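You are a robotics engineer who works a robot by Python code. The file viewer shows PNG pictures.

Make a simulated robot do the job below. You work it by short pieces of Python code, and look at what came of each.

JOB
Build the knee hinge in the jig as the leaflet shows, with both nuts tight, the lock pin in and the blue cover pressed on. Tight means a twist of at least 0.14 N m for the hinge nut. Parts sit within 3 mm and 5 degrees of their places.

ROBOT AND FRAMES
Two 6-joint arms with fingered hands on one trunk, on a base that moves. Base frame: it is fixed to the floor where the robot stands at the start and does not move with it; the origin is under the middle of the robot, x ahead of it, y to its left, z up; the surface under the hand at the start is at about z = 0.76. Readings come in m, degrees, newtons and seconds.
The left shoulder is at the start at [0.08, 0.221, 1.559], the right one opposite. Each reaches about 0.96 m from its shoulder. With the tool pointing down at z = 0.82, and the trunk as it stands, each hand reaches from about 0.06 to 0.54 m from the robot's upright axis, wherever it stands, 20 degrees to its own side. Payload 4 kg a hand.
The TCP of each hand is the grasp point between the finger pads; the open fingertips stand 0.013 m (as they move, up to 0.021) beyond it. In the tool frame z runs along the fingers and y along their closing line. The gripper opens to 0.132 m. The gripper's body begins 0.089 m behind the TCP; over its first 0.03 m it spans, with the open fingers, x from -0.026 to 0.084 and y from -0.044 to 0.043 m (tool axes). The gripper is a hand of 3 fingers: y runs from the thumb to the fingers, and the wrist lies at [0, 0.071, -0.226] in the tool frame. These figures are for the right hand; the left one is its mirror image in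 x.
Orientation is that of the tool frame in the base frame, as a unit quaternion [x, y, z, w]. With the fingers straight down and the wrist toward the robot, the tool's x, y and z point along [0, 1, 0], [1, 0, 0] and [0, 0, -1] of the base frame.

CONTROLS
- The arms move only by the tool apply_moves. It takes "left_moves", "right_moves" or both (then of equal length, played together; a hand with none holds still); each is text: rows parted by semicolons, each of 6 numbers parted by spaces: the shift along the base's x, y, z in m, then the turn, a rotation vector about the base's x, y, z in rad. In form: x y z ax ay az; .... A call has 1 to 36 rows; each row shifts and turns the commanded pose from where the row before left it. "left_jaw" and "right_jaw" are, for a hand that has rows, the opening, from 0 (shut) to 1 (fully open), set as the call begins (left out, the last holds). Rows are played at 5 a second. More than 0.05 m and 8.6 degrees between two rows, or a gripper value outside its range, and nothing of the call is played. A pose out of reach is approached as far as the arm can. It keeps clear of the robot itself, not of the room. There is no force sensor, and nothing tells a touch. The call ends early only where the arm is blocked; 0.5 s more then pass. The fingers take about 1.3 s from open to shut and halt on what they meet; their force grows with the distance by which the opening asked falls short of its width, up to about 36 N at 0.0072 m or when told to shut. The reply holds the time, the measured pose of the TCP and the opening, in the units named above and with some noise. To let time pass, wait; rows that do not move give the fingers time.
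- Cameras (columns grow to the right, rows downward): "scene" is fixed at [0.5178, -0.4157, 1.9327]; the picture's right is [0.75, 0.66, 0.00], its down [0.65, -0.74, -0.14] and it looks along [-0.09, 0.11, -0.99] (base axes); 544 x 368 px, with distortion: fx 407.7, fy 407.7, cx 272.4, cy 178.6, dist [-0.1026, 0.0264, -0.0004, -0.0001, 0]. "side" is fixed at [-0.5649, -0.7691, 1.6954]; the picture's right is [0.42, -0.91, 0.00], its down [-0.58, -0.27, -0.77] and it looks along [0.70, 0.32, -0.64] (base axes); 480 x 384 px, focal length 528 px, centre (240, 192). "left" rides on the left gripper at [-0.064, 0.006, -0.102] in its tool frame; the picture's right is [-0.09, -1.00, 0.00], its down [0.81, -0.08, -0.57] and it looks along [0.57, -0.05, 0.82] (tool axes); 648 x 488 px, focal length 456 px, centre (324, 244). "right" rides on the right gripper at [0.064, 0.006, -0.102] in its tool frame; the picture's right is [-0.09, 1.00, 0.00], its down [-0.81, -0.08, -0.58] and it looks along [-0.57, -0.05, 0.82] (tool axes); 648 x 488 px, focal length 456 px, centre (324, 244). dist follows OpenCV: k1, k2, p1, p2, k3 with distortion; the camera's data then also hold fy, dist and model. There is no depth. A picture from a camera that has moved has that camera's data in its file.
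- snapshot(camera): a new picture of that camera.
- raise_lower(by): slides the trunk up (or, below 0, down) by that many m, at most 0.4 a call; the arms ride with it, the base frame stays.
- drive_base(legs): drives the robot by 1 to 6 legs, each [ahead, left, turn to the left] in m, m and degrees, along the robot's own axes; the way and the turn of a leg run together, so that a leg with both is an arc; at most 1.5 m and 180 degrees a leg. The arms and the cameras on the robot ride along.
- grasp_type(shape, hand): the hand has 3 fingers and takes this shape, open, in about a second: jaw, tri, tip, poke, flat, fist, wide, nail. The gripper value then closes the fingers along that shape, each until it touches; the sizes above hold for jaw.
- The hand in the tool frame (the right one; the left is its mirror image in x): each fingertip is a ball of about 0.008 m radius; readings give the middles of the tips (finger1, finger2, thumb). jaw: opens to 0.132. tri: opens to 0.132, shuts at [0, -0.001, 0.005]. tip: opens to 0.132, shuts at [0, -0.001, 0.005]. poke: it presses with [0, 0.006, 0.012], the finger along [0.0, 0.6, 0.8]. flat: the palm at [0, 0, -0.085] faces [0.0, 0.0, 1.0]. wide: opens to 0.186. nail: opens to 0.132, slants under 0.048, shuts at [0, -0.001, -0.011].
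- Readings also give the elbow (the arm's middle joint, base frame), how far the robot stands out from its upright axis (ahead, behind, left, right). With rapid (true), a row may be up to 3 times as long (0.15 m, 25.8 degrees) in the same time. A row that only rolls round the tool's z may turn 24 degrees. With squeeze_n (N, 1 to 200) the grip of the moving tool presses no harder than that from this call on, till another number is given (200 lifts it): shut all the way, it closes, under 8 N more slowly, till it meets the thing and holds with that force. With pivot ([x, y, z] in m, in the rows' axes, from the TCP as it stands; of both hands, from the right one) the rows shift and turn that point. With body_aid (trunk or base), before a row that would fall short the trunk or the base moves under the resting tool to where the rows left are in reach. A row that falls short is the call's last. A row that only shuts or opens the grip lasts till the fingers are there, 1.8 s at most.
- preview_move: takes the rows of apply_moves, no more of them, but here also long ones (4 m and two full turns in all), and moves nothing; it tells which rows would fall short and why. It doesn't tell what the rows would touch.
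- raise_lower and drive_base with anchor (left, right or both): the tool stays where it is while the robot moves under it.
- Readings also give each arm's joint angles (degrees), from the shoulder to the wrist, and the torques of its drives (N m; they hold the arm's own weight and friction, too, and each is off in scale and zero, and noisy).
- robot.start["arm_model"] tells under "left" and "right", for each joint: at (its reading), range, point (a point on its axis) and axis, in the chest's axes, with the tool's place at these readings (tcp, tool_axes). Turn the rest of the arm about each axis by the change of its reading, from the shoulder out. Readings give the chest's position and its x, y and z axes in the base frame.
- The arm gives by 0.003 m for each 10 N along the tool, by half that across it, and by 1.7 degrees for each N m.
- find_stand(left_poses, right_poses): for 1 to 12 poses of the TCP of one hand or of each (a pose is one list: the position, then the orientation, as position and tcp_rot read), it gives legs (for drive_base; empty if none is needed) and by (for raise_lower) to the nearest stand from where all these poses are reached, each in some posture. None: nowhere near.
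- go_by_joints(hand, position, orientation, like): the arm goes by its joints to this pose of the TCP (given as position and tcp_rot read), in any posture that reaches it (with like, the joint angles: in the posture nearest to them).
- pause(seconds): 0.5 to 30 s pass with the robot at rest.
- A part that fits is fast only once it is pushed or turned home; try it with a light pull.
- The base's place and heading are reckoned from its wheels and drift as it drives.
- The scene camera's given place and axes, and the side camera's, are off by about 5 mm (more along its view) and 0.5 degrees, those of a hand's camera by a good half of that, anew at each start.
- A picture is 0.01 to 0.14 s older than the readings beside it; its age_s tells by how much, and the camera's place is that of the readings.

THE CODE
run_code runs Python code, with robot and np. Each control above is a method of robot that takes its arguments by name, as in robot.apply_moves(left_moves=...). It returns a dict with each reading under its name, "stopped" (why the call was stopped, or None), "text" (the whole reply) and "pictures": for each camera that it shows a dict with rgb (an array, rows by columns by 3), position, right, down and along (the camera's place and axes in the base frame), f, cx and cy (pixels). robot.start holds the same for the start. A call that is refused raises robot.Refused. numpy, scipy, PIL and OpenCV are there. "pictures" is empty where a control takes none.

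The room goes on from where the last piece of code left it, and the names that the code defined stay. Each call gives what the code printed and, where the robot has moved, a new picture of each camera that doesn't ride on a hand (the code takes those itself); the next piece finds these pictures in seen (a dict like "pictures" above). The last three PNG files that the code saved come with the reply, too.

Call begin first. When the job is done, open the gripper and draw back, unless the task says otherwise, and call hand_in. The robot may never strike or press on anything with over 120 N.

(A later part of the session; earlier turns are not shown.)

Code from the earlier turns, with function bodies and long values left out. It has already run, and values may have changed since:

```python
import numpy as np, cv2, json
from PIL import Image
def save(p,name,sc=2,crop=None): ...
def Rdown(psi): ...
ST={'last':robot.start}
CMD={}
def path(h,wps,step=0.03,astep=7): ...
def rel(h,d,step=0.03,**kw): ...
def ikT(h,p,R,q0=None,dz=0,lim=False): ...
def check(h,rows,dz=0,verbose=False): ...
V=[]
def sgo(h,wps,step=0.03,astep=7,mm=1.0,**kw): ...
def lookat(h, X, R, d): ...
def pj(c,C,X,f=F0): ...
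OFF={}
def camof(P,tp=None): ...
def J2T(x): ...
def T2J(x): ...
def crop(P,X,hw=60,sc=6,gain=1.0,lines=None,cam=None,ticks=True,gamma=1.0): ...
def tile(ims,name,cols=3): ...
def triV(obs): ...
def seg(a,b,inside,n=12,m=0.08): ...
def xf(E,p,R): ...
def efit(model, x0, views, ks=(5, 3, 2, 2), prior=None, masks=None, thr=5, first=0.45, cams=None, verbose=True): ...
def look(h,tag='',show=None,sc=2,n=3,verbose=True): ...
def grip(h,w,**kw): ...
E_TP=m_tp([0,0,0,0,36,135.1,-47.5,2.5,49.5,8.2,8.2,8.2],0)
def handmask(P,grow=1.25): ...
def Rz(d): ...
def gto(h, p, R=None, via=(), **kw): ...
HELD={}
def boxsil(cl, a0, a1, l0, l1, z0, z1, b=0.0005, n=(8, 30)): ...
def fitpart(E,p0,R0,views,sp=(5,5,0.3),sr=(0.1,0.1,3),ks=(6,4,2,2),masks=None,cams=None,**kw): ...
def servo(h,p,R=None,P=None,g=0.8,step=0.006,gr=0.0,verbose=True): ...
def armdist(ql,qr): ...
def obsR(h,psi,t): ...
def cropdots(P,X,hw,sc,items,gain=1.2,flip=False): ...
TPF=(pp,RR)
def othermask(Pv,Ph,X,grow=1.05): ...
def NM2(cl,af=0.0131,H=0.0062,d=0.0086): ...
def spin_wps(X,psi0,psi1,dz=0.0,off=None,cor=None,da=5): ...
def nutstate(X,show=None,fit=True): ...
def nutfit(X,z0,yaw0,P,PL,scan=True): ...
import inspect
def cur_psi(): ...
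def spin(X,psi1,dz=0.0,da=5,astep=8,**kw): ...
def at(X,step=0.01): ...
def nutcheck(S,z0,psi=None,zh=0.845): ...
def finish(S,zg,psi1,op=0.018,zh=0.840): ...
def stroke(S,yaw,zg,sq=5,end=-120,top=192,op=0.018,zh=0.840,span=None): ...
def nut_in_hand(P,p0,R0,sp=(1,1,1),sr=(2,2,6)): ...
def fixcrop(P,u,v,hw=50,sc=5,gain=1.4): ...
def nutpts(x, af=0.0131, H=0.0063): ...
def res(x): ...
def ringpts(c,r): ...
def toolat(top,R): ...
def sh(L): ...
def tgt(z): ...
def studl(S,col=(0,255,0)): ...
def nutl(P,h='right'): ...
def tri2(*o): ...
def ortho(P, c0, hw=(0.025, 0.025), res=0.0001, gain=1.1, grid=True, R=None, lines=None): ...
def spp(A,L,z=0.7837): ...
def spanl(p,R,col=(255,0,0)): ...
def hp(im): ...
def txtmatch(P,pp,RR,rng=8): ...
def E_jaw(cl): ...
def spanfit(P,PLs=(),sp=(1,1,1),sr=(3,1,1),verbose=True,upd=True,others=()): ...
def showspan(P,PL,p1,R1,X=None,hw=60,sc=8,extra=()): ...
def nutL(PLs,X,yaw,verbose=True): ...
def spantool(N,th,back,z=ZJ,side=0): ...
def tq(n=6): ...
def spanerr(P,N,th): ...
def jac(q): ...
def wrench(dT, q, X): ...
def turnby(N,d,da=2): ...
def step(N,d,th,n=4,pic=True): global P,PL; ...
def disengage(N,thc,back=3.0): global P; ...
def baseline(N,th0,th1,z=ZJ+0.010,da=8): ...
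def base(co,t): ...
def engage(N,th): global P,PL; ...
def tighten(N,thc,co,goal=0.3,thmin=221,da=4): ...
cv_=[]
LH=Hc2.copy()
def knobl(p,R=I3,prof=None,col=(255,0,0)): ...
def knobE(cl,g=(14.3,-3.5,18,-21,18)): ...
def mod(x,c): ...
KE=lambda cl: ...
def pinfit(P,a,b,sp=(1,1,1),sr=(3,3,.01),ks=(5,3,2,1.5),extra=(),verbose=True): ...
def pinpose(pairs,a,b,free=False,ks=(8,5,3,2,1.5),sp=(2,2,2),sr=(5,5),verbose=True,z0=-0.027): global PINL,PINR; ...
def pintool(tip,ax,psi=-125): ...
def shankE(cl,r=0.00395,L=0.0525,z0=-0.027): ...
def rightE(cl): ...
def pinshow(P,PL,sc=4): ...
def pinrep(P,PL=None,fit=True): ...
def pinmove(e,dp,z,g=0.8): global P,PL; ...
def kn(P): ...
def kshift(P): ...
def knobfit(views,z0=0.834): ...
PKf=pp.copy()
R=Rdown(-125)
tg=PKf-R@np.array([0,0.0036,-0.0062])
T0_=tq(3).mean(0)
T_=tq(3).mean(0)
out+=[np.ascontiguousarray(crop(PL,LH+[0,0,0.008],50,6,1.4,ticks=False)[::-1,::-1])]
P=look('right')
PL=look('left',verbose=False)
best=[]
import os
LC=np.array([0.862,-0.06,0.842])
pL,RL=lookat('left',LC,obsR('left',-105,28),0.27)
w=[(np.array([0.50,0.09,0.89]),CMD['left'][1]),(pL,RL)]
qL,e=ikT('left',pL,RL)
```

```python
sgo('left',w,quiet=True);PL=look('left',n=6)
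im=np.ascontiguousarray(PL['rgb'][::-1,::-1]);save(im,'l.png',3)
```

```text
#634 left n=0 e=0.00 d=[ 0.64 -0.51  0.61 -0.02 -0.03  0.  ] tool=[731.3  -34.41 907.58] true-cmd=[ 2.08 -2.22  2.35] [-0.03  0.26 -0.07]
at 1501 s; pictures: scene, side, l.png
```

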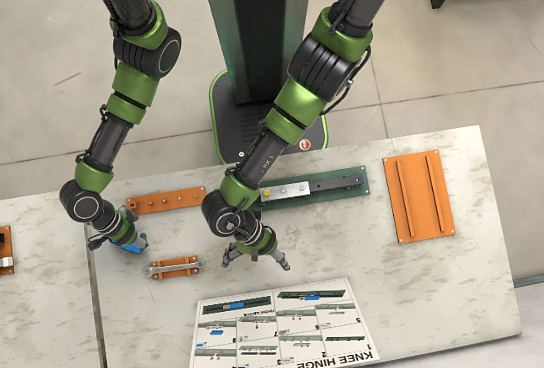

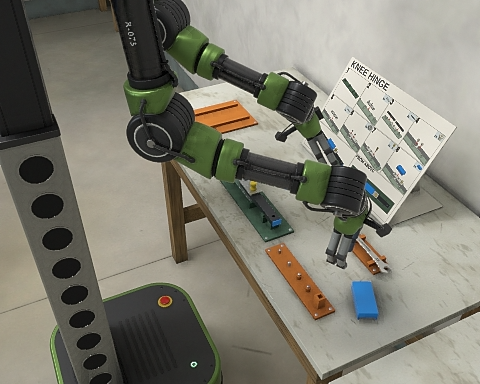

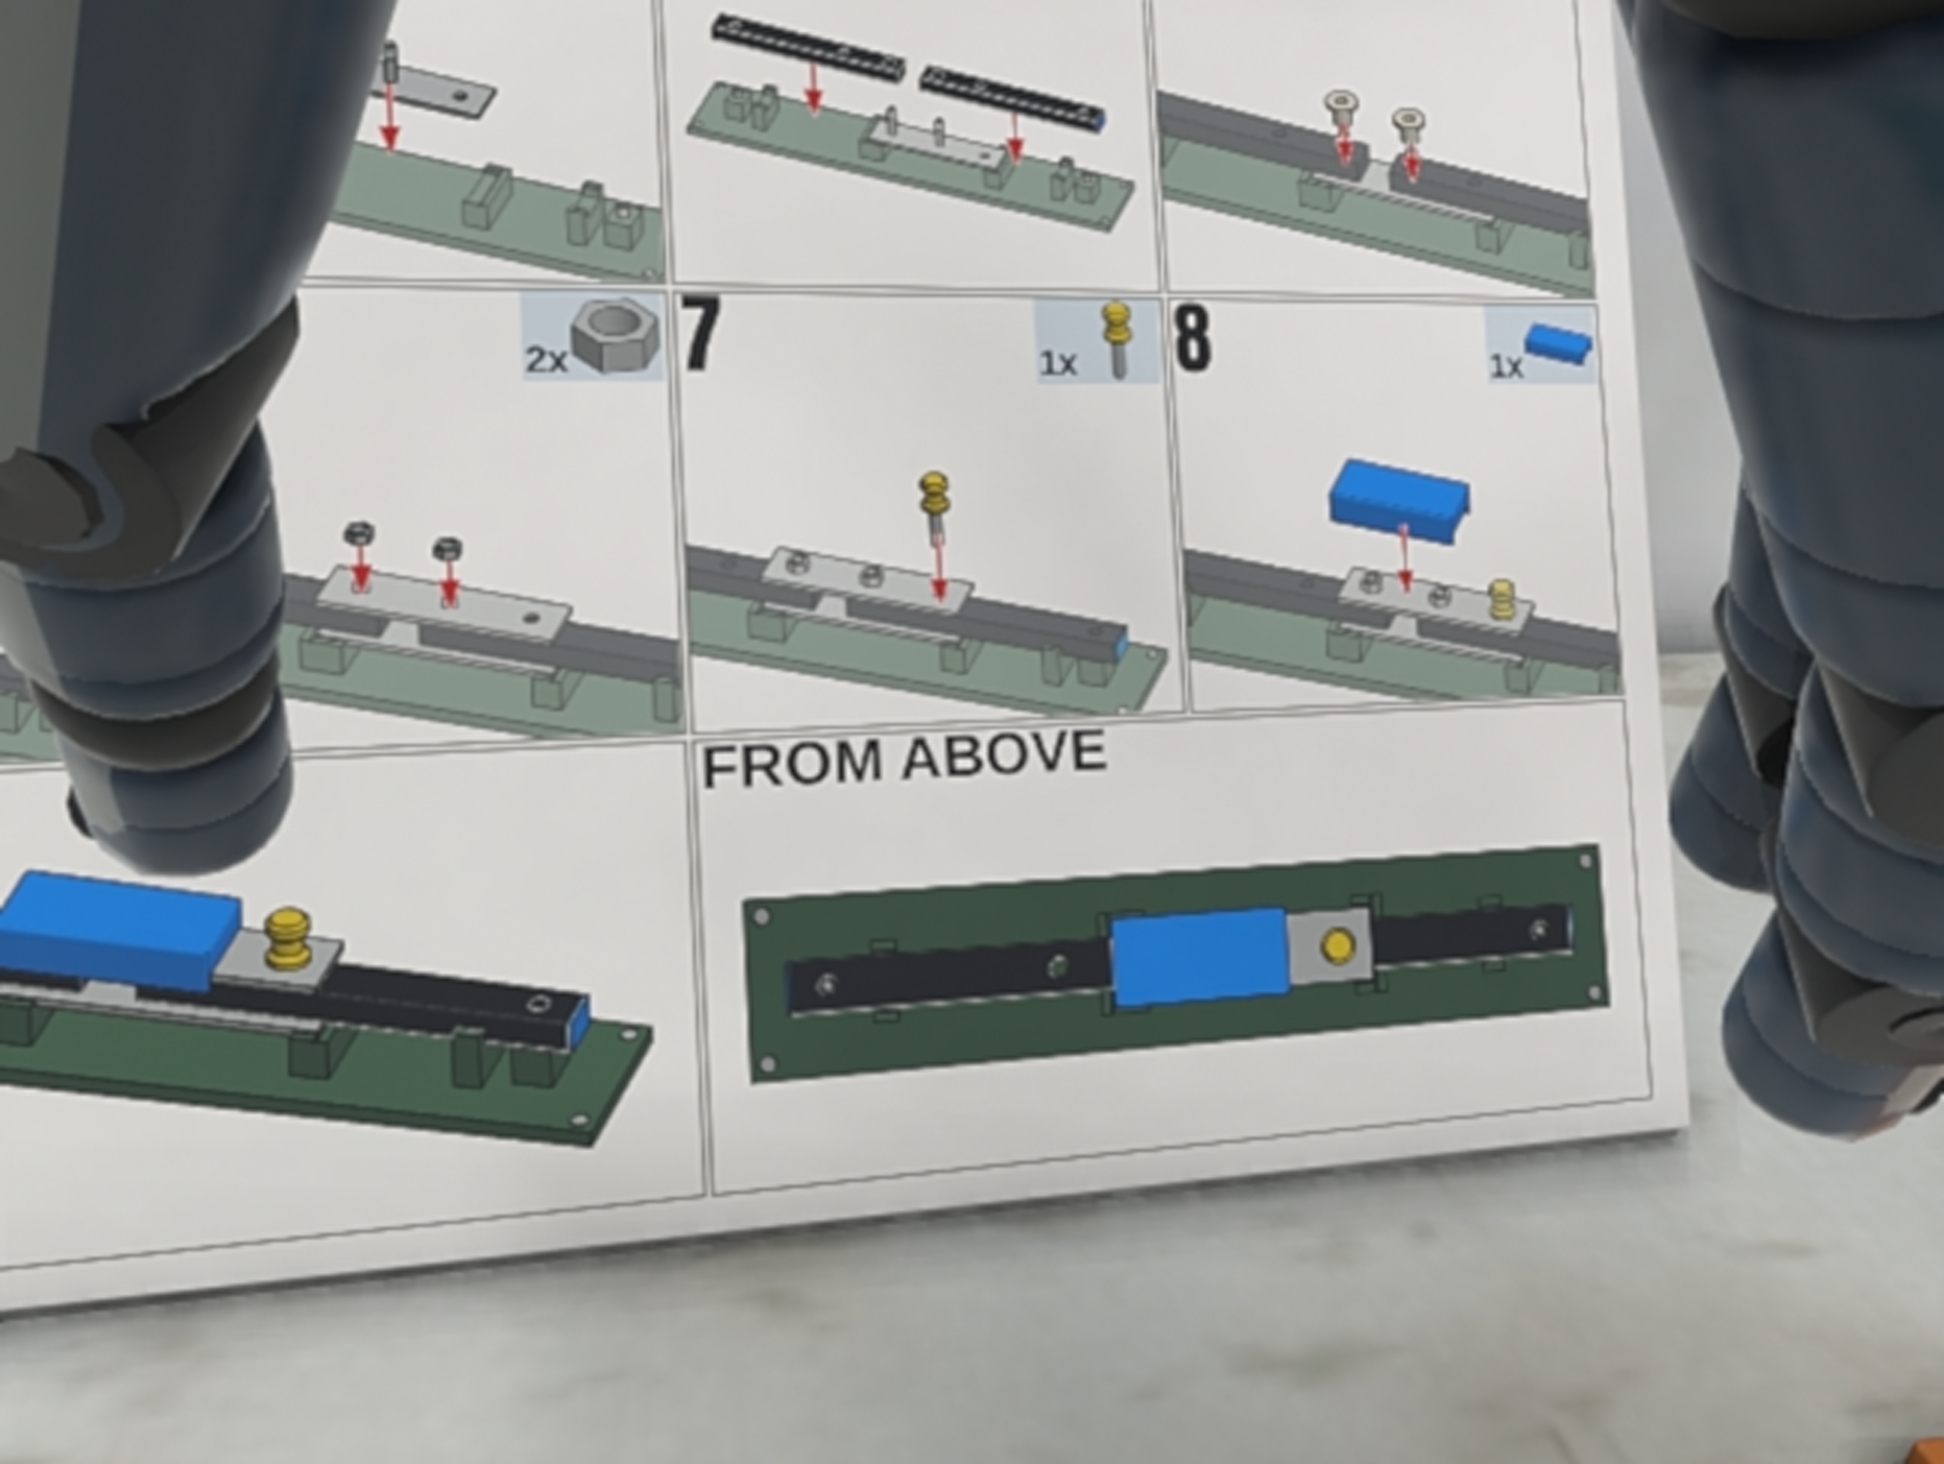

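```python
CJ=J2T([0,0,0.812])
pL,RL=lookat('left',CJ+[0,0.01,0],obsR('left',-138,35),0.25);print(pL)
gto('left',pL,RL,via=[([0.55,0.12,0.90],obsR('left',-130,35))],quiet=True)
grip('right',0.10,n=1)
gto('right',[0.612,-0.41,0.835],Rdown(-200),via=[([0.61,-0.39,0.86],Rdown(-180))]);P=look('right');cv_.append(P)
def tr(*o):
    X,e=triV([(V[i],np.array(uv)/2-0.25) for i,uv in o]);print((X*1e3).round(1),e);return X
c1=tr((533,(517,413)),(534,(338,30)));c2=tr((533,(680,465)),(534,(390,247)));c3=tr((533,(851,108)),(534,(819,214)))
save(P,'r.png',2)
```

```text
[0.4699 0.1856 0.8514]
r t=1505.3 p=[ 0.6014 -0.3282  0.8704] yaw=-149.8 z=[-0.003  0.005 -1.   ] err_mm=[ 0.9 -0.   1.4] err_deg=[0.3 0.2 0.2] w=0.1001 q=[ 37  -1   0  82  40 -68 102] ch=1.566 stop=None
  tips [[0.012, 0.0573, 0.0067], [-0.0121, 0.0578, 0.0058], [-0.0005, -0.0588, 0.0039]]
r t=1507.5 p=[ 0.6136 -0.4101  0.8348] yaw=160.1 z=[ 0.006  0.001 -1.   ] err_mm=[ 1.1 -1.9  0.8] err_deg=[ 0.1 -0.3  0.1] w=0.1005 q=[ 39   3   0  70  21 -37 149] ch=1.566 stop=None
#635 right n=257 e=0.05 d=[ 0.49 -0.41 -0.16 -0.02 -0.03 -0.02] tool=[ 613.16 -410.72  834.97] true-cmd=[ 0.66 -2.52  0.97] [ 0.02 -0.28  0.15]
[ 663.8 -363.4  782.6] [0.2 0.3]
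[ 627.  -344.6  781.1] [0.3 0.4]
[ 589.5 -424.9  785.2] [0.4 0.4]
at 1508 s; pictures: scene, side, r.png
```

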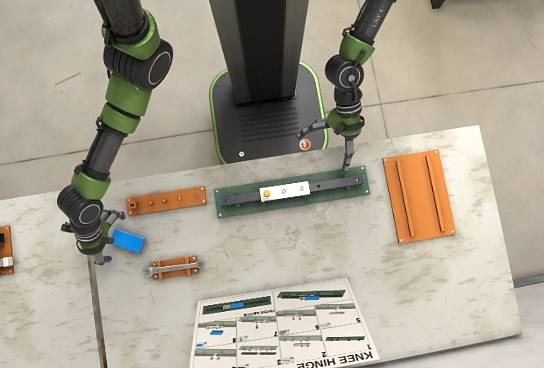

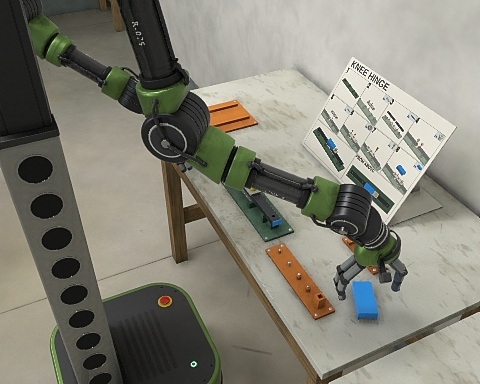

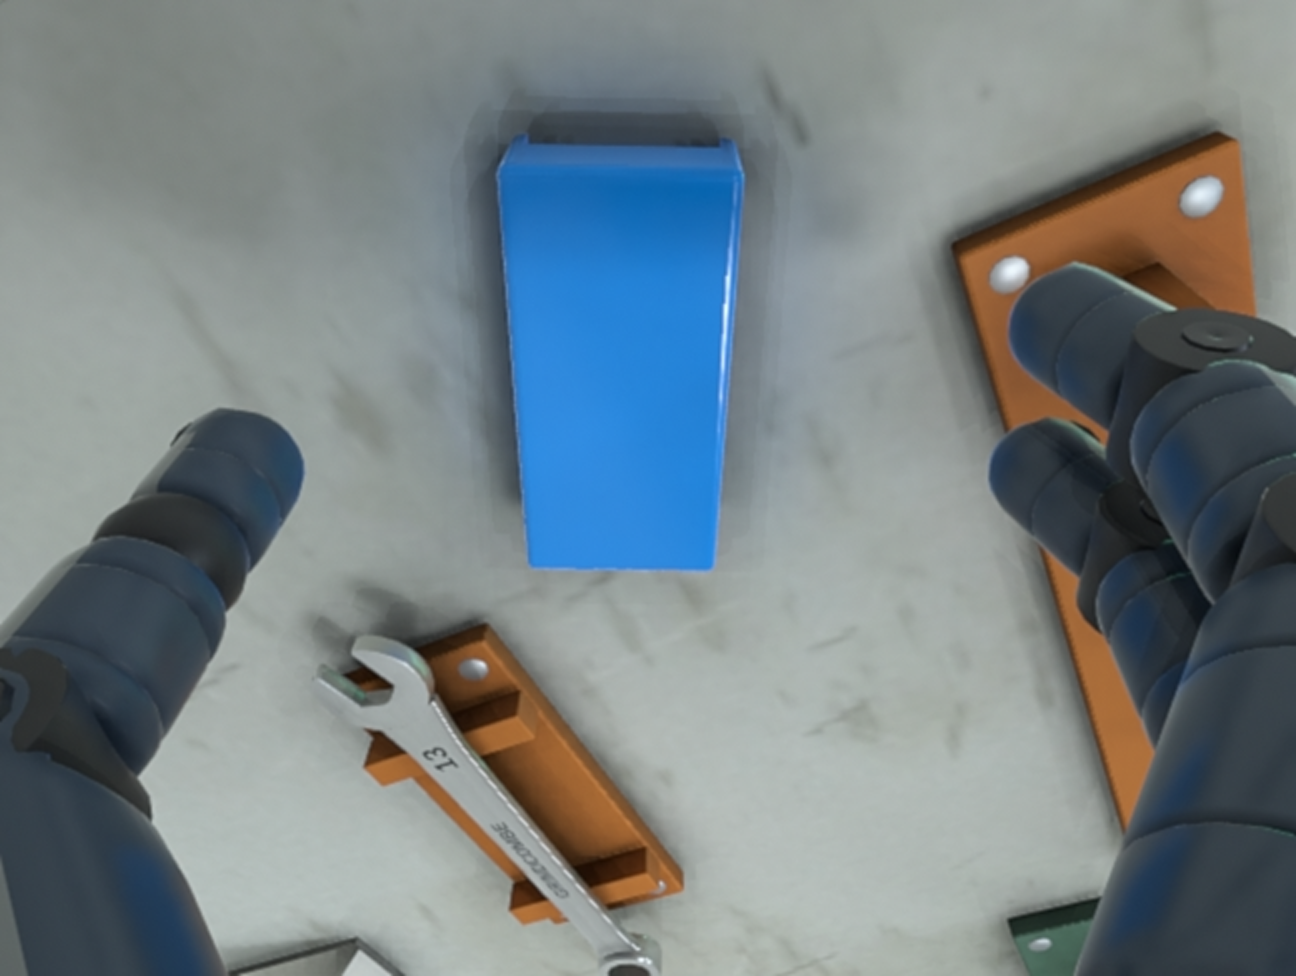

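```python
def coverE(cl,g):
    # frame: origin top centre, x across, y along; g = length,width,height,end wall height (mm)
    Lc,Wc,Hc_,He=np.array(g)/1e3;E=[];hx,hy=Wc/2,Lc/2;ch=0.0003
    for s in (-1,1):
        if cl[0]*s>hx+0.004: E.append(seg((s*hx,-hy,-Hc_),(s*hx,hy,-Hc_),(0,0,1.),14,0.06))
        elif cl[0]*s<hx-0.004: E.append(seg((s*(hx-ch*0),-hy,-ch),(s*hx,hy,-ch),(-s,0,0.),14,0.06))
        if cl[1]*s>hy+0.004:
            E.append(seg((-hx,s*hy,-He),(hx,s*hy,-He),(0,0,1.),8,0.15))
            if cl[1]*s>hy+0.04:
                for t in (-1,1):
                    if cl[0]*t<hx-0.004: E.append(seg((t*hx,s*hy,-0.002),(t*hx,s*hy,-Hc_+0.002),(-t,0,0.),5,0.05))
        elif cl[1]*s<hy-0.004: E.append(seg((-hx,s*hy,-ch),(hx,s*hy,-ch),(0,-s,0.),8,0.1))
    return np.vstack(E)
vs=[V[i] for i in (533,534,635,403,402,401,532)]
C0=np.array([0.6265,-0.394,0.783]);R0=Rz(-25.5)
def mod(x,c):
    return xf(coverE(R0.T@(c-C0),[x[4],x[5],x[2]-760.4,x[6]]) if False else coverE_fix(c,x),x[:3]/1e3,Rz(x[3]))
def coverE_fix(c,x): return coverE2(R0.T@(c-C0),[x[4],x[5],x[2]-760.4,x[6]])
src=inspect.getsource(coverE).replace('def coverE(','def coverE2(').replace('>hx+0.004','>0.025').replace('<hx-0.004','<0.017').replace('>hy+0.004','>0.049').replace('<hy-0.004','<0.041').replace('>hy+0.04','>0.085');exec(src)
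x=efit(mod,np.r_[C0*1e3,-25.5,89,42,14],vs,(7,4,2,1.5),np.array([5,5,3,3,4,3,4]),[handmask(Q,1.3) for Q in vs],thr=4,first=0.6)
CV=x[:3]/1e3;CY=x[3];CG=[x[4],x[5],x[2]-760.4,x[6]];CE=lambda cl: coverE2(cl,CG);print(CG)
tile([cropdots(Q,CV,150,2,[(CE,CV,Rz(CY),(255,0,0))]) for Q in vs[:4]],'c.png',2)
```

```text
n 176 med px 0.3 inl 0.72 x [ 626.64 -394.09  782.66  -25.59   89.38   41.69   14.69] sd [0.02 0.03 0.06 0.04 0.06 0.05 0.24]
[np.float64(89.38231106827155), np.float64(41.685943050483594), np.float64(22.260702687032335), np.float64(14.685537759526234)]
at 1508 s; pictures: c.png
```

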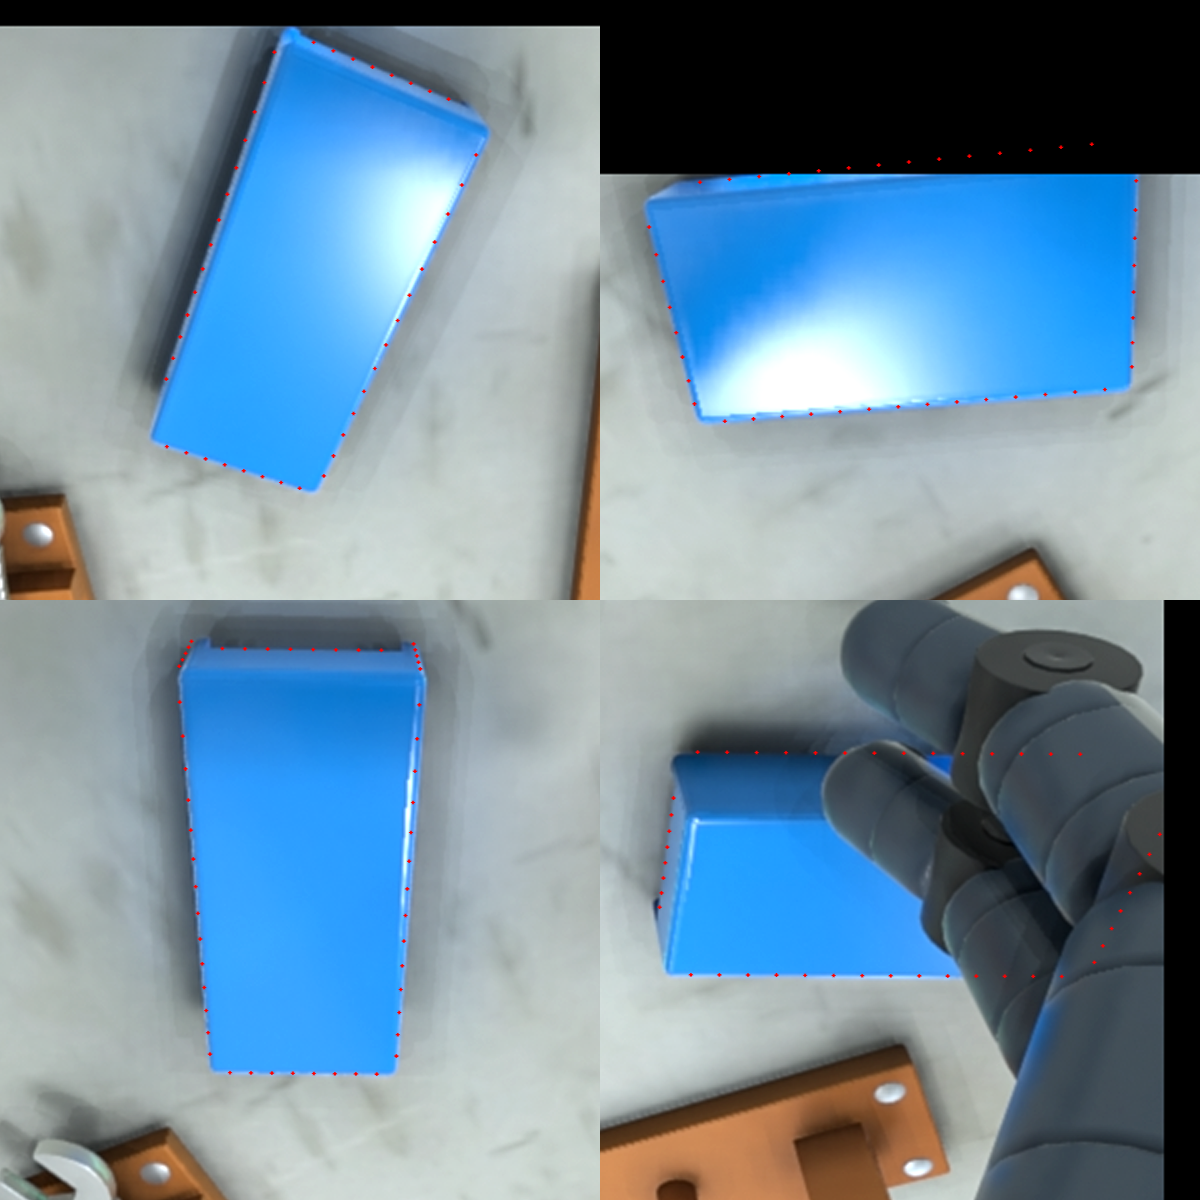

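```python
OFF['right']=np.array([0.0005,-0.0022,0.001])
R=Rdown(-180+CY);tg=CV+[0,0,-0.008+0.0045]
gto('right',tg+[0,0,0.035],R,quiet=True);grip('right',0.062,n=4,squeeze_n=7);P=look('right')
P=servo('right',tg+[0,0,0.012],R,P,gr=1,g=1,step=0.008)
P=servo('right',tg+[0,0,0.002],R,P,step=0.005);P=servo('right',tg,R,P,step=0.002)
grip('right',0,n=8,squeeze_n=7);grip('right',0,n=4,squeeze_n=16);P=look('right')
def covfit(P,extra=(),sp=(1,1,.5),sr=(1.5,1,1.5),ks=(5,3,2,1.5),verbose=True):
    p,R=P['tool'];a,b=HELD['right']
    pp,RR=fitpart(CE,p+R@a,R@b,[P]+list(extra),sp=sp,sr=sr,ks=ks,masks=[handmask(P,1.15)]+[othermask(Q,P,p+R@a+[0,0,-0.0],1.2)|handmask(Q,1.1) for Q in extra],thr=4,first=0.6,verbose=verbose)
    HELD['right']=(R.T@(pp-p),R.T@RR);return pp,RR
p,R=P['tool'];HELD['right']=(R.T@(CV-p),R.T@Rz(CY));pp,RR=covfit(P,sp=(1,1,.1),sr=(.3,.3,1.5));print(HELD['right'][0])
out=[cropdots(P,pp,200,2,[(CE,pp,RR,(255,0,0))])]
rel('right',[0,0,0.02],0.005,quiet=True);P=look('right');pp,RR=covfit(P);print(HELD['right'][0],RR[:,2])
out+=[cropdots(P,pp,200,2,[(CE,pp,RR,(255,0,0))])];tile(out,'c.png',2)
```

```text
r t=1510.2 p=[ 0.6273 -0.392   0.8147] yaw=154.7 z=[ 0.004 -0.001 -1.   ] err_mm=[ 1.2 -0.1  1.5] err_deg=[-0.  -0.3  0.3] w=0.0623 q=[ 34   5   0  65  12 -30 163] ch=1.566 stop=None
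  tips [[0.0124, 0.039, 0.0053], [-0.0121, 0.0393, 0.0052], [0.0001, -0.0397, 0.0038]]
#636 right n=143 e=0.06 d=[ 0.   -0.04 -0.59 -0.    0.01 -0.02] tool=[ 626.94 -393.33  813.53] true-cmd=[ 0.8  -1.43  0.37] [-0.03 -0.24  0.24]
  servo err [-0.65 -0.44  0.15] [ 0.03  0.31 -0.27] n 81 true-cmd [ 0.15 -1.87  0.51]
  servo err [-0.18  0.18  0.27] [ 0.07  0.27 -0.28] n 55 true-cmd [ 0.1  -1.6   0.78]
  servo err [ 0.11 -0.34 -0.05] [ 0.06  0.28 -0.25] n 50 true-cmd [ 0.25 -1.98  0.73]
r t=1516.1 p=[ 0.6255 -0.3939  0.7798] yaw=154.1 z=[-0.004  0.001 -1.   ] err_mm=[-1.  -1.4  1.4] err_deg=[ 0.  0. -0.] w=0.0394 q=[ 34   9   0  53  14 -23 161] ch=1.566 stop=None
  tips [[0.0121, 0.0283, 0.0053], [-0.0112, 0.028, 0.0053], [-0.0001, -0.0282, 0.0046]]
r t=1517.0 p=[ 0.6254 -0.3939  0.7797] yaw=154.1 z=[-0.004  0.001 -1.   ] err_mm=[-1.1 -1.5  1.3] err_deg=[ 0.  0. -0.] w=0.0389 q=[ 34   9   0  53  14 -23 161] ch=1.566 stop=None
  tips [[0.0121, 0.0276, 0.005], [-0.0122, 0.0272, 0.0051], [-0.0002, -0.027, 0.0047]]
#640 right n=42 e=0.05 d=[ 0.12 -0.02 -0.62 -0.01  0.    0.  ] tool=[ 626.47 -394.38  778.97] true-cmd=[-0.03 -1.93  0.59] [ 0.05  0.05 -0.01]
n 33 med px 0.23 inl 0.79 x [-0.09  0.34  0.04  0.62 -0.59  0.16] sd [0.05 0.04 0.09 0.15 0.2  0.07]
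[-0.0006  0.0002 -0.0037]
#641 right n=76 e=0.06 d=[-0.42  0.06 -0.44  0.01  0.01 -0.02] tool=[ 626.23 -394.72  798.64] true-cmd=[-0.27 -2.27  0.26] [ 0.02  0.05 -0.02]
n 32 med px 0.12 inl 0.91 x [ 0.    0.02 -0.63  0.63 -0.6  -0.05] sd [0.04 0.04 0.1  0.15 0.23 0.05]
[-0.0006  0.0002 -0.0031] [-0.0208 -0.0213  0.9996]
at 1518 s; pictures: scene, side, c.png
```

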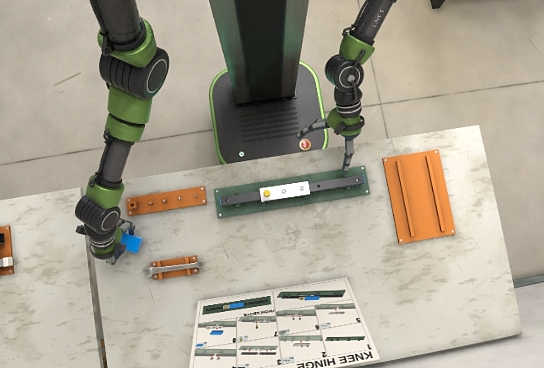

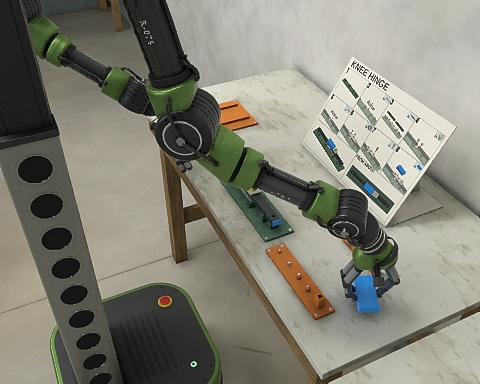

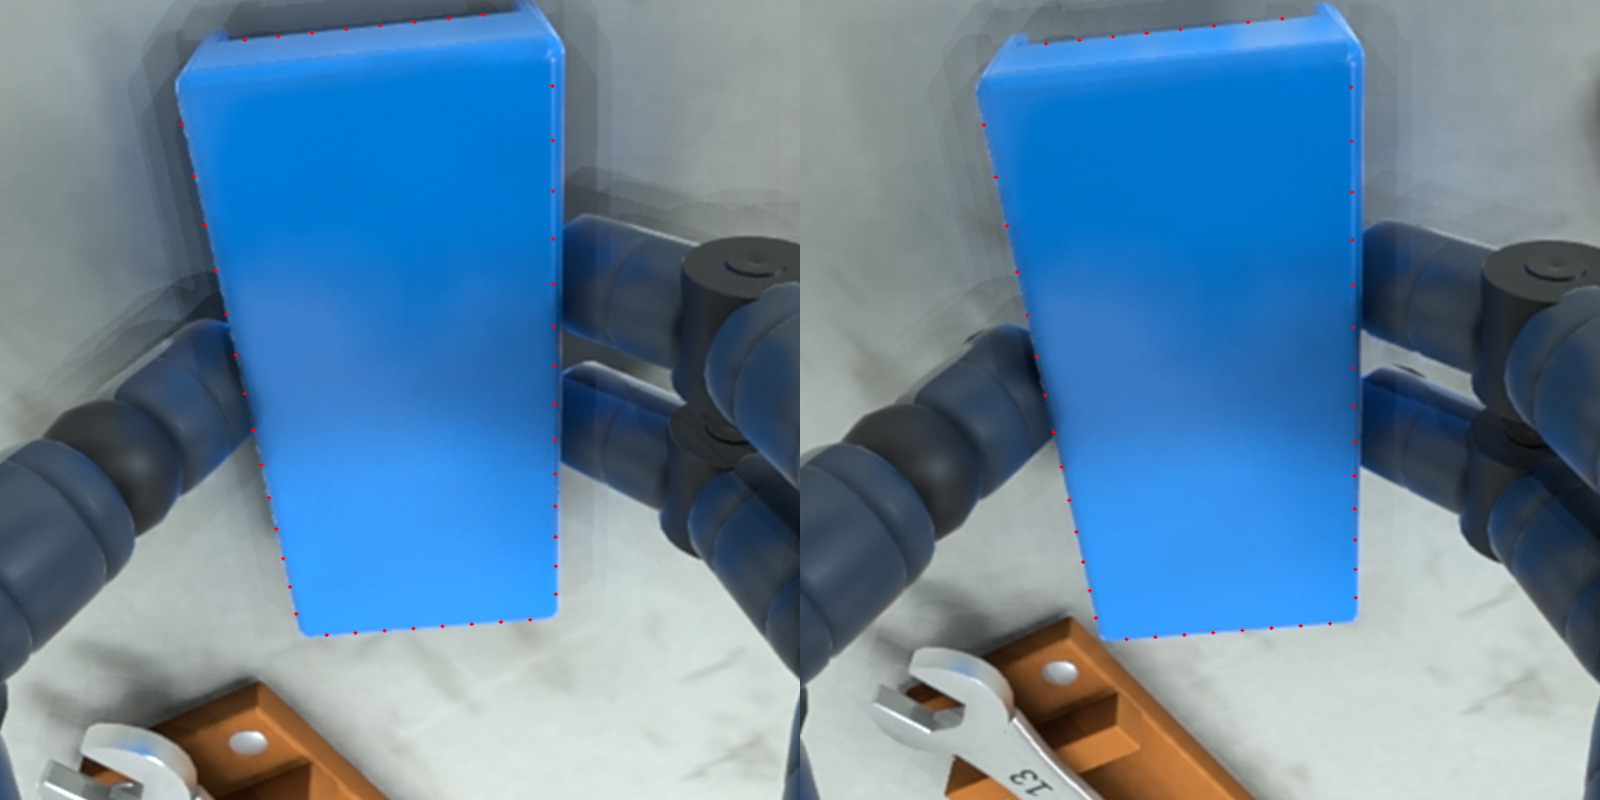

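```python
def blue(P):
    Q=dict(P);f=P['rgb'].astype(np.float32);g=(f[...,2]-f[...,0]);g=np.clip(g,0,200)+0.0
    Q['rgb']=np.repeat(g[...,None],3,2).astype(np.uint8);return Q
x=efit(mod,np.r_[CV*1e3,CY,CG[0],CG[1],CG[3]],[blue(Q) for Q in vs],(4,2,1.5),np.array([5,5,3,3,4,3,4]),[handmask(Q,1.3) for Q in vs],thr=8,first=0.9)
CV=x[:3]/1e3;CY=x[3];CG=[x[4],x[5],x[2]-760.4,x[6]];print(CG)
def covfit(P,extra=(),sp=(1,1,.5),sr=(1.5,1,1.5),ks=(5,3,2,1.5),verbose=True):
    p,R=P['tool'];a,b=HELD['right']
    pp,RR=fitpart(CE,p+R@a,R@b,[blue(Q) for Q in [P]+list(extra)],sp=sp,sr=sr,ks=ks,masks=[handmask(P,1.1)]+[othermask(Q,P,p+R@a+[0,0,-0.0],1.2)|handmask(Q,1.1) for Q in extra],thr=8,first=0.9,verbose=verbose)
    HELD['right']=(R.T@(pp-p),R.T@RR);return pp,RR
p,R=V[640]['tool'];HELD['right']=(R.T@(CV-p),R.T@Rz(CY));covfit(V[640],sp=(1,1,.1),sr=(.3,.3,1.5));print(HELD['right'][0])
pp,RR=covfit(P);print(HELD['right'][0],RR[:,2])
OFF['right']=np.array([0.0,-0.0018,0.0008])
rel('right',[0,0,0.045],0.01,quiet=True)
w=[([0.625,-0.30,0.85],Rdown(-165)),([0.625,-0.16,0.85],Rdown(-120)),([0.62,-0.09,0.845],Rdown(-60)),([0.62,-0.08,0.845],Rdown(0)),([0.62,-0.06,0.85],Rdown(70)),([0.615,0.0,0.87],Rdown(130)),([0.57,0.06,0.875],Rdown(170))]
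gto('right',CJ*[1,1,0]+[0,0,0.865],Rdown(180),via=w,step=0.02,astep=6)
P=look('right');PL=look('left');pp,RR=covfit(P,[PL]);print(HELD['right'][0],RR[:,2])
tile([cropdots(P,pp,200,2,[(CE,pp,RR,(255,0,0))]),cropdots(PL,pp-[0,0,0.03],133,3,[(CE,pp,RR,(255,0,0))],flip=True)[:800,:800].copy() if False else cv2.resize(cropdots(PL,pp-[0,0,0.03],133,3,[(CE,pp,RR,(255,0,0))],flip=True),(800,800))],'c.png',2)
```

```text
n 178 med px 0.17 inl 0.81 x [ 626.07 -393.77  782.5   -26.03   89.66   41.66   14.16] sd [0.02 0.02 0.05 0.04 0.05 0.05 0.19]
[np.float64(89.65992111102196), np.float64(41.66353080903036), np.float64(22.103249026361368), np.float64(14.160128649617057)]
n 31 med px 0.15 inl 0.84 x [ 0.46  0.07  0.08  0.64 -0.61  0.46] sd [0.04 0.03 0.09 0.16 0.2  0.06]
[-0.0006  0.0003 -0.0036]
n 34 med px 0.08 inl 1.0 x [-0.55  0.12  1.37 -1.81 -0.06 -0.34] sd [0.03 0.03 0.08 0.13 0.22 0.05]
[-0.0005  0.0008 -0.005 ] [-0.0115  0.0209  0.9997]
r t=1534.7 p=[0.5555 0.0899 0.865 ] yaw=-179.9 z=[ 0.002  0.004 -1.   ] err_mm=[-1.8 -0.1  0.8] err_deg=[ 0.2 -0.1  0.1] w=0.0383 q=[ -46   -5    0   85  -34  -54 -120] ch=1.565 stop=None
#642 right n=409 e=0.06 d=[-0.36  0.85 -0.77 -0.1  -0.08 -0.05] tool=[556.05  89.84 863.99] true-cmd=[-1.26 -0.19 -0.21] [ 0.1  -0.05  0.02]
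#643 left n=56 e=0.08 d=[-0.49 -0.31 -0.77 -0.03  0.02  0.04] tool=[468.54 184.94 850.56] true-cmd=[ 0.64 -0.94  1.21] [ 0.34  0.35 -0.11]
n 73 med px 0.2 inl 0.88 x [ 0.19 -0.06 -0.27  0.51  0.69 -0.06] sd [0.03 0.03 0.04 0.07 0.13 0.06]
[-0.0004  0.0006 -0.0047] [-0.0134  0.0017  0.9999]
at 1535 s; pictures: scene, side, c.png
```

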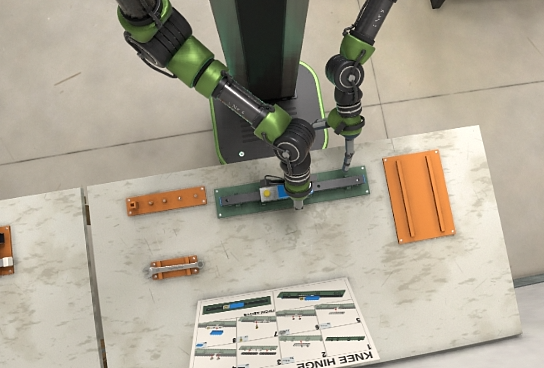

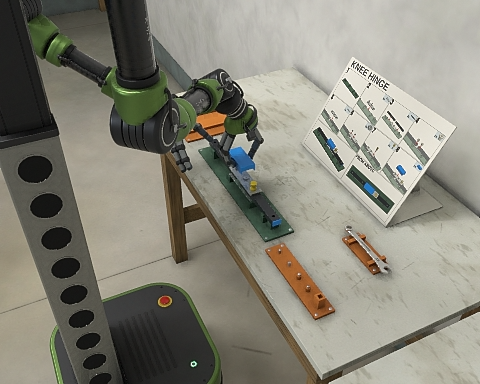

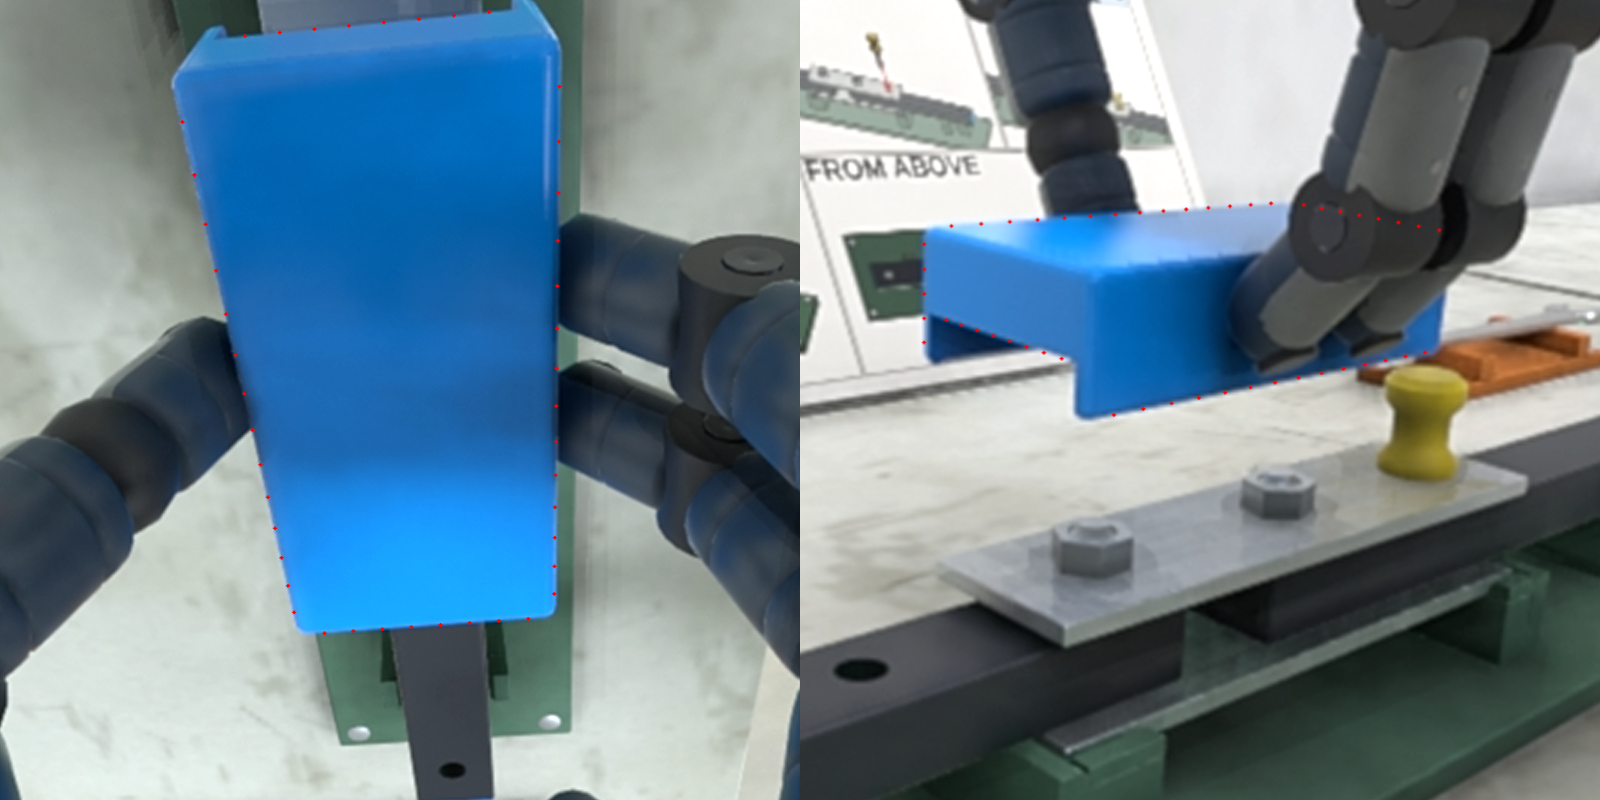

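```python
print(TPF, type(E_TP))
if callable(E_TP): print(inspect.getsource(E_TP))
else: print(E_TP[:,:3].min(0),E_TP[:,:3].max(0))
```

```text
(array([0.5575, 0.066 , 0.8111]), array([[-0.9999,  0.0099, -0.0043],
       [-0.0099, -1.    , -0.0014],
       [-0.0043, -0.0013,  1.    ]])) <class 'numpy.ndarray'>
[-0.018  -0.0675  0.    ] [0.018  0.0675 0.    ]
at 1535 s; pictures: none, as the robot has not moved
```

```python
pvw=[V[i] for i in (537,541,538,643,614,632)]
p0=J2T([-0.0003,-0.0224,0.8111]);Rp0=Rz(0.0)
def mod2(x,c):
    cl=c-p0;return xf(boxsil(cl,-x[4]/2e3,x[4]/2e3,-x[5]/2e3,x[5]/2e3,-0.004,0,b=0.0002,n=(8,30)),x[:3]/1e3,Rz(x[3]))
ms=[handmask(Q,1.3) for Q in pvw]
x=efit(mod2,np.r_[p0*1e3,0,36,135],pvw[:4],(3,2,1.5),np.array([2,2,.1,2,1,2]),ms[:4],thr=5,first=0.7)
TPc=x[:3]/1e3;TPy=x[3];print((T2J(TPc)*1e3).round(2),'yaw',TPy,'jig yaw 0.336')
tile([cropdots(Q,TPc,220,2,[(lambda cl: boxsil(cl,-x[4]/2e3,x[4]/2e3,-x[5]/2e3,x[5]/2e3,-0.004,0,b=0.0002),TPc,Rz(TPy),(255,0,0))]) for Q in (pvw[0],pvw[2])],'c.png',2)
# the cover's end, rectified
p,R=P['tool'];a,b=HELD['right'];pp,RR=p+R@a,R@b
sg=np.sign(RR[1,1]);Re=np.stack([RR[:,2],RR[:,0]*sg,np.cross(RR[:,2],RR[:,0]*sg)],1)
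Image.fromarray(np.hstack([ortho(PL,pp+RR@[0,sg*CG[0]/2e3,-0.012],(0.018,0.026),0.00006,R=Re),ortho(P,pp+RR@[0,-sg*CG[0]/2e3,-0.012],(0.018,0.026),0.00006,R=Re)])).save('d.png')
```

```text
n 261 med px 0.12 inl 0.95 x [557.37  65.88 810.79  -0.4   36.06 135.33] sd [0.01 0.02 0.02 0.02 0.02 0.04]
[ -0.07 -22.34 810.79] yaw -0.40319064126225074 jig yaw 0.336
at 1535 s; pictures: c.png, d.png
```

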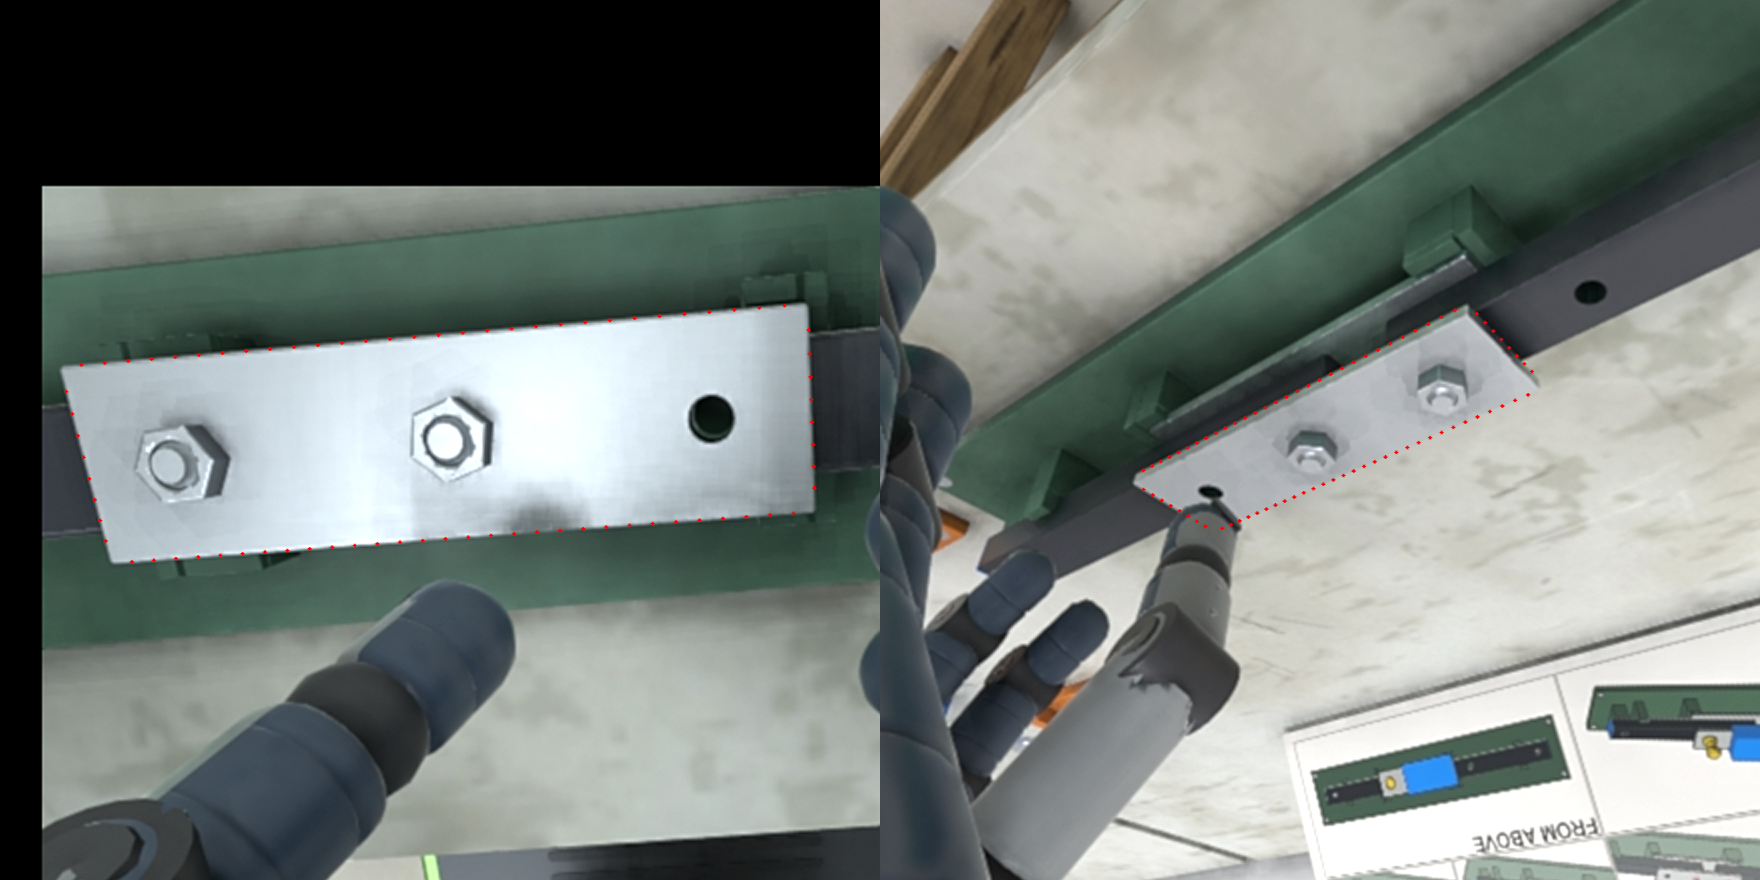

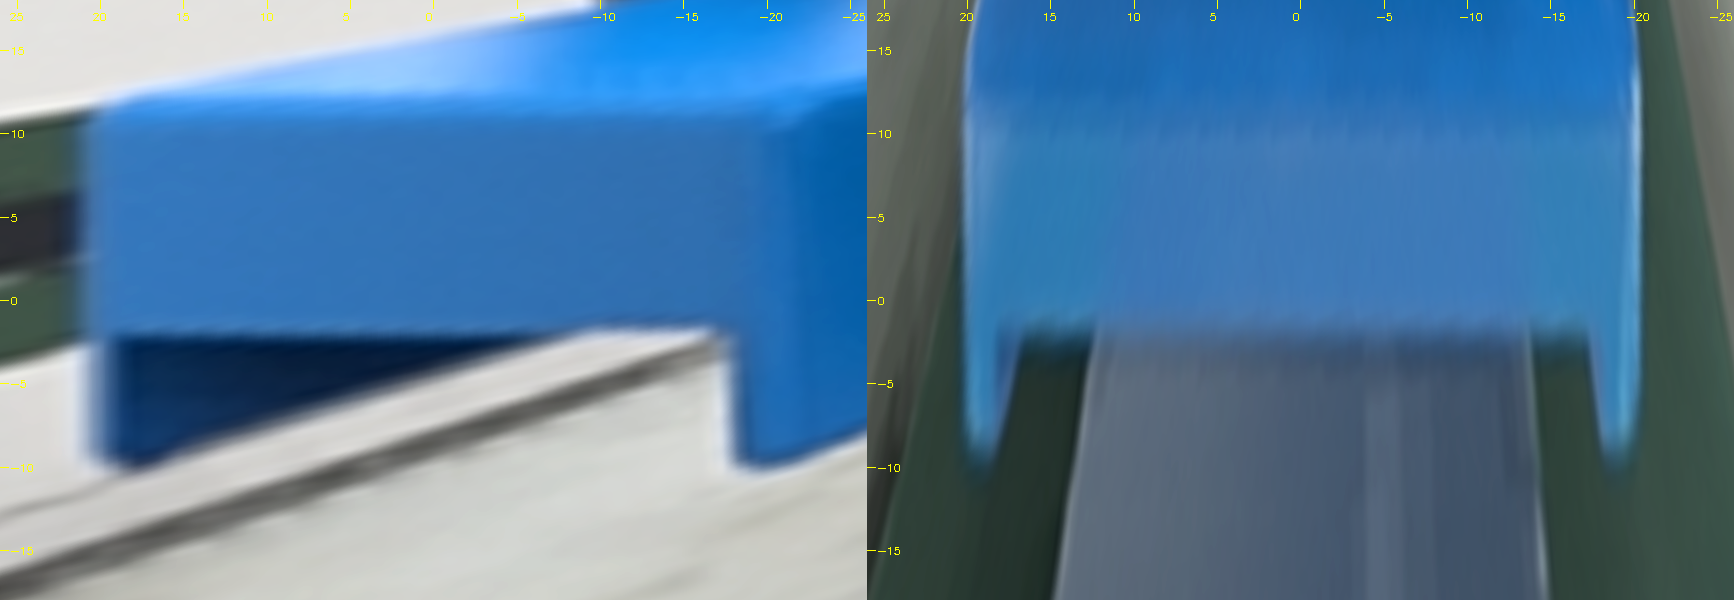

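```python
CT=TPc+Rz(TPy)@[0,0.0224,0]
def covrep(verbose=False):
    global P,PL
    P=look('right',verbose=False);PL=look('left',verbose=False);pp,RR=covfit(P,[PL],sp=(.5,.7,.5),sr=(.7,.7,.7),ks=(4,2,1.5),verbose=verbose)
    e=Rz(TPy).T@(pp-CT);yw=(np.degrees(np.arctan2(RR[1,0],RR[0,0]))-TPy+90)%180-90
    print('  cover: v %.2f u %.2f top z %.2f yaw %.2f up %s'%(e[0]*1e3,e[1]*1e3,pp[2]*1e3,yw,RR[:2,2].round(3)),'true-cmd',((P['tool'][0]-P['cmd'][0])*1e3).round(2),'in hand',(HELD['right'][0]*1e3).round(1),'tq',ST['last']['right_joint torques'][1:6:2]);return pp,RR,e,yw
def covtool(z):
    a,b=HELD['right'];R=Rz(TPy)@b.T
    if R[0,1]>0: R=Rz(TPy+180)@b.T
    return np.r_[CT[:2],z]-R@a,R
def covshow(pp,RR):
    return [cropdots(P,pp+[0,-0.035,-0.005],100,4,[(CE,pp,RR,(255,0,0))]),cropdots(PL,pp+[0,0.01,-0.015],100,4,[(CE,pp,RR,(255,0,0))],flip=True)]
p_,R_=covtool(0.845);P=servo('right',p_,R_,P,gr=1,g=1,step=0.006,verbose=False);covrep()
p_,R_=covtool(0.836);P=servo('right',p_,R_,P,gr=1,g=1,step=0.003,verbose=False);pp,RR,e,yw=covrep()
for it in range(4):
    p_,R_=covtool(0.8345);P=servo('right',p_,R_,P,gr=0.8 if abs(yw)>0.2 or np.abs(RR[:2,2]).max()>0.006 else 0,g=0.7,step=0.001,verbose=False);pp,RR,e,yw=covrep()
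    if abs(e[0])<0.0002 and abs(yw)<0.2 and abs(e[1])<0.0006: break
tile(covshow(pp,RR),'c.png',2)
```

```text
cover: v 0.21 u -0.16 top z 844.14 yaw -0.04 up [0.003 0.006] true-cmd [-1.07 -0.35 -1.27] in hand [-0.4  0.6 -4.9] tq [9.88, 7.27, 0.06]
  cover: v -0.25 u -0.50 top z 836.96 yaw -0.09 up [0.004 0.009] true-cmd [-1.33 -0.89 -0.43] in hand [-0.4  0.6 -5. ] tq [9.73, 6.95, 0.04]
  cover: v -0.16 u 0.08 top z 834.55 yaw -0.04 up [-0.002 -0.008] true-cmd [-1.58 -0.7   0.08] in hand [-0.5  0.5 -4.6] tq [9.77, 6.89, 0.14]
at 1538 s; pictures: scene, side, c.png
```

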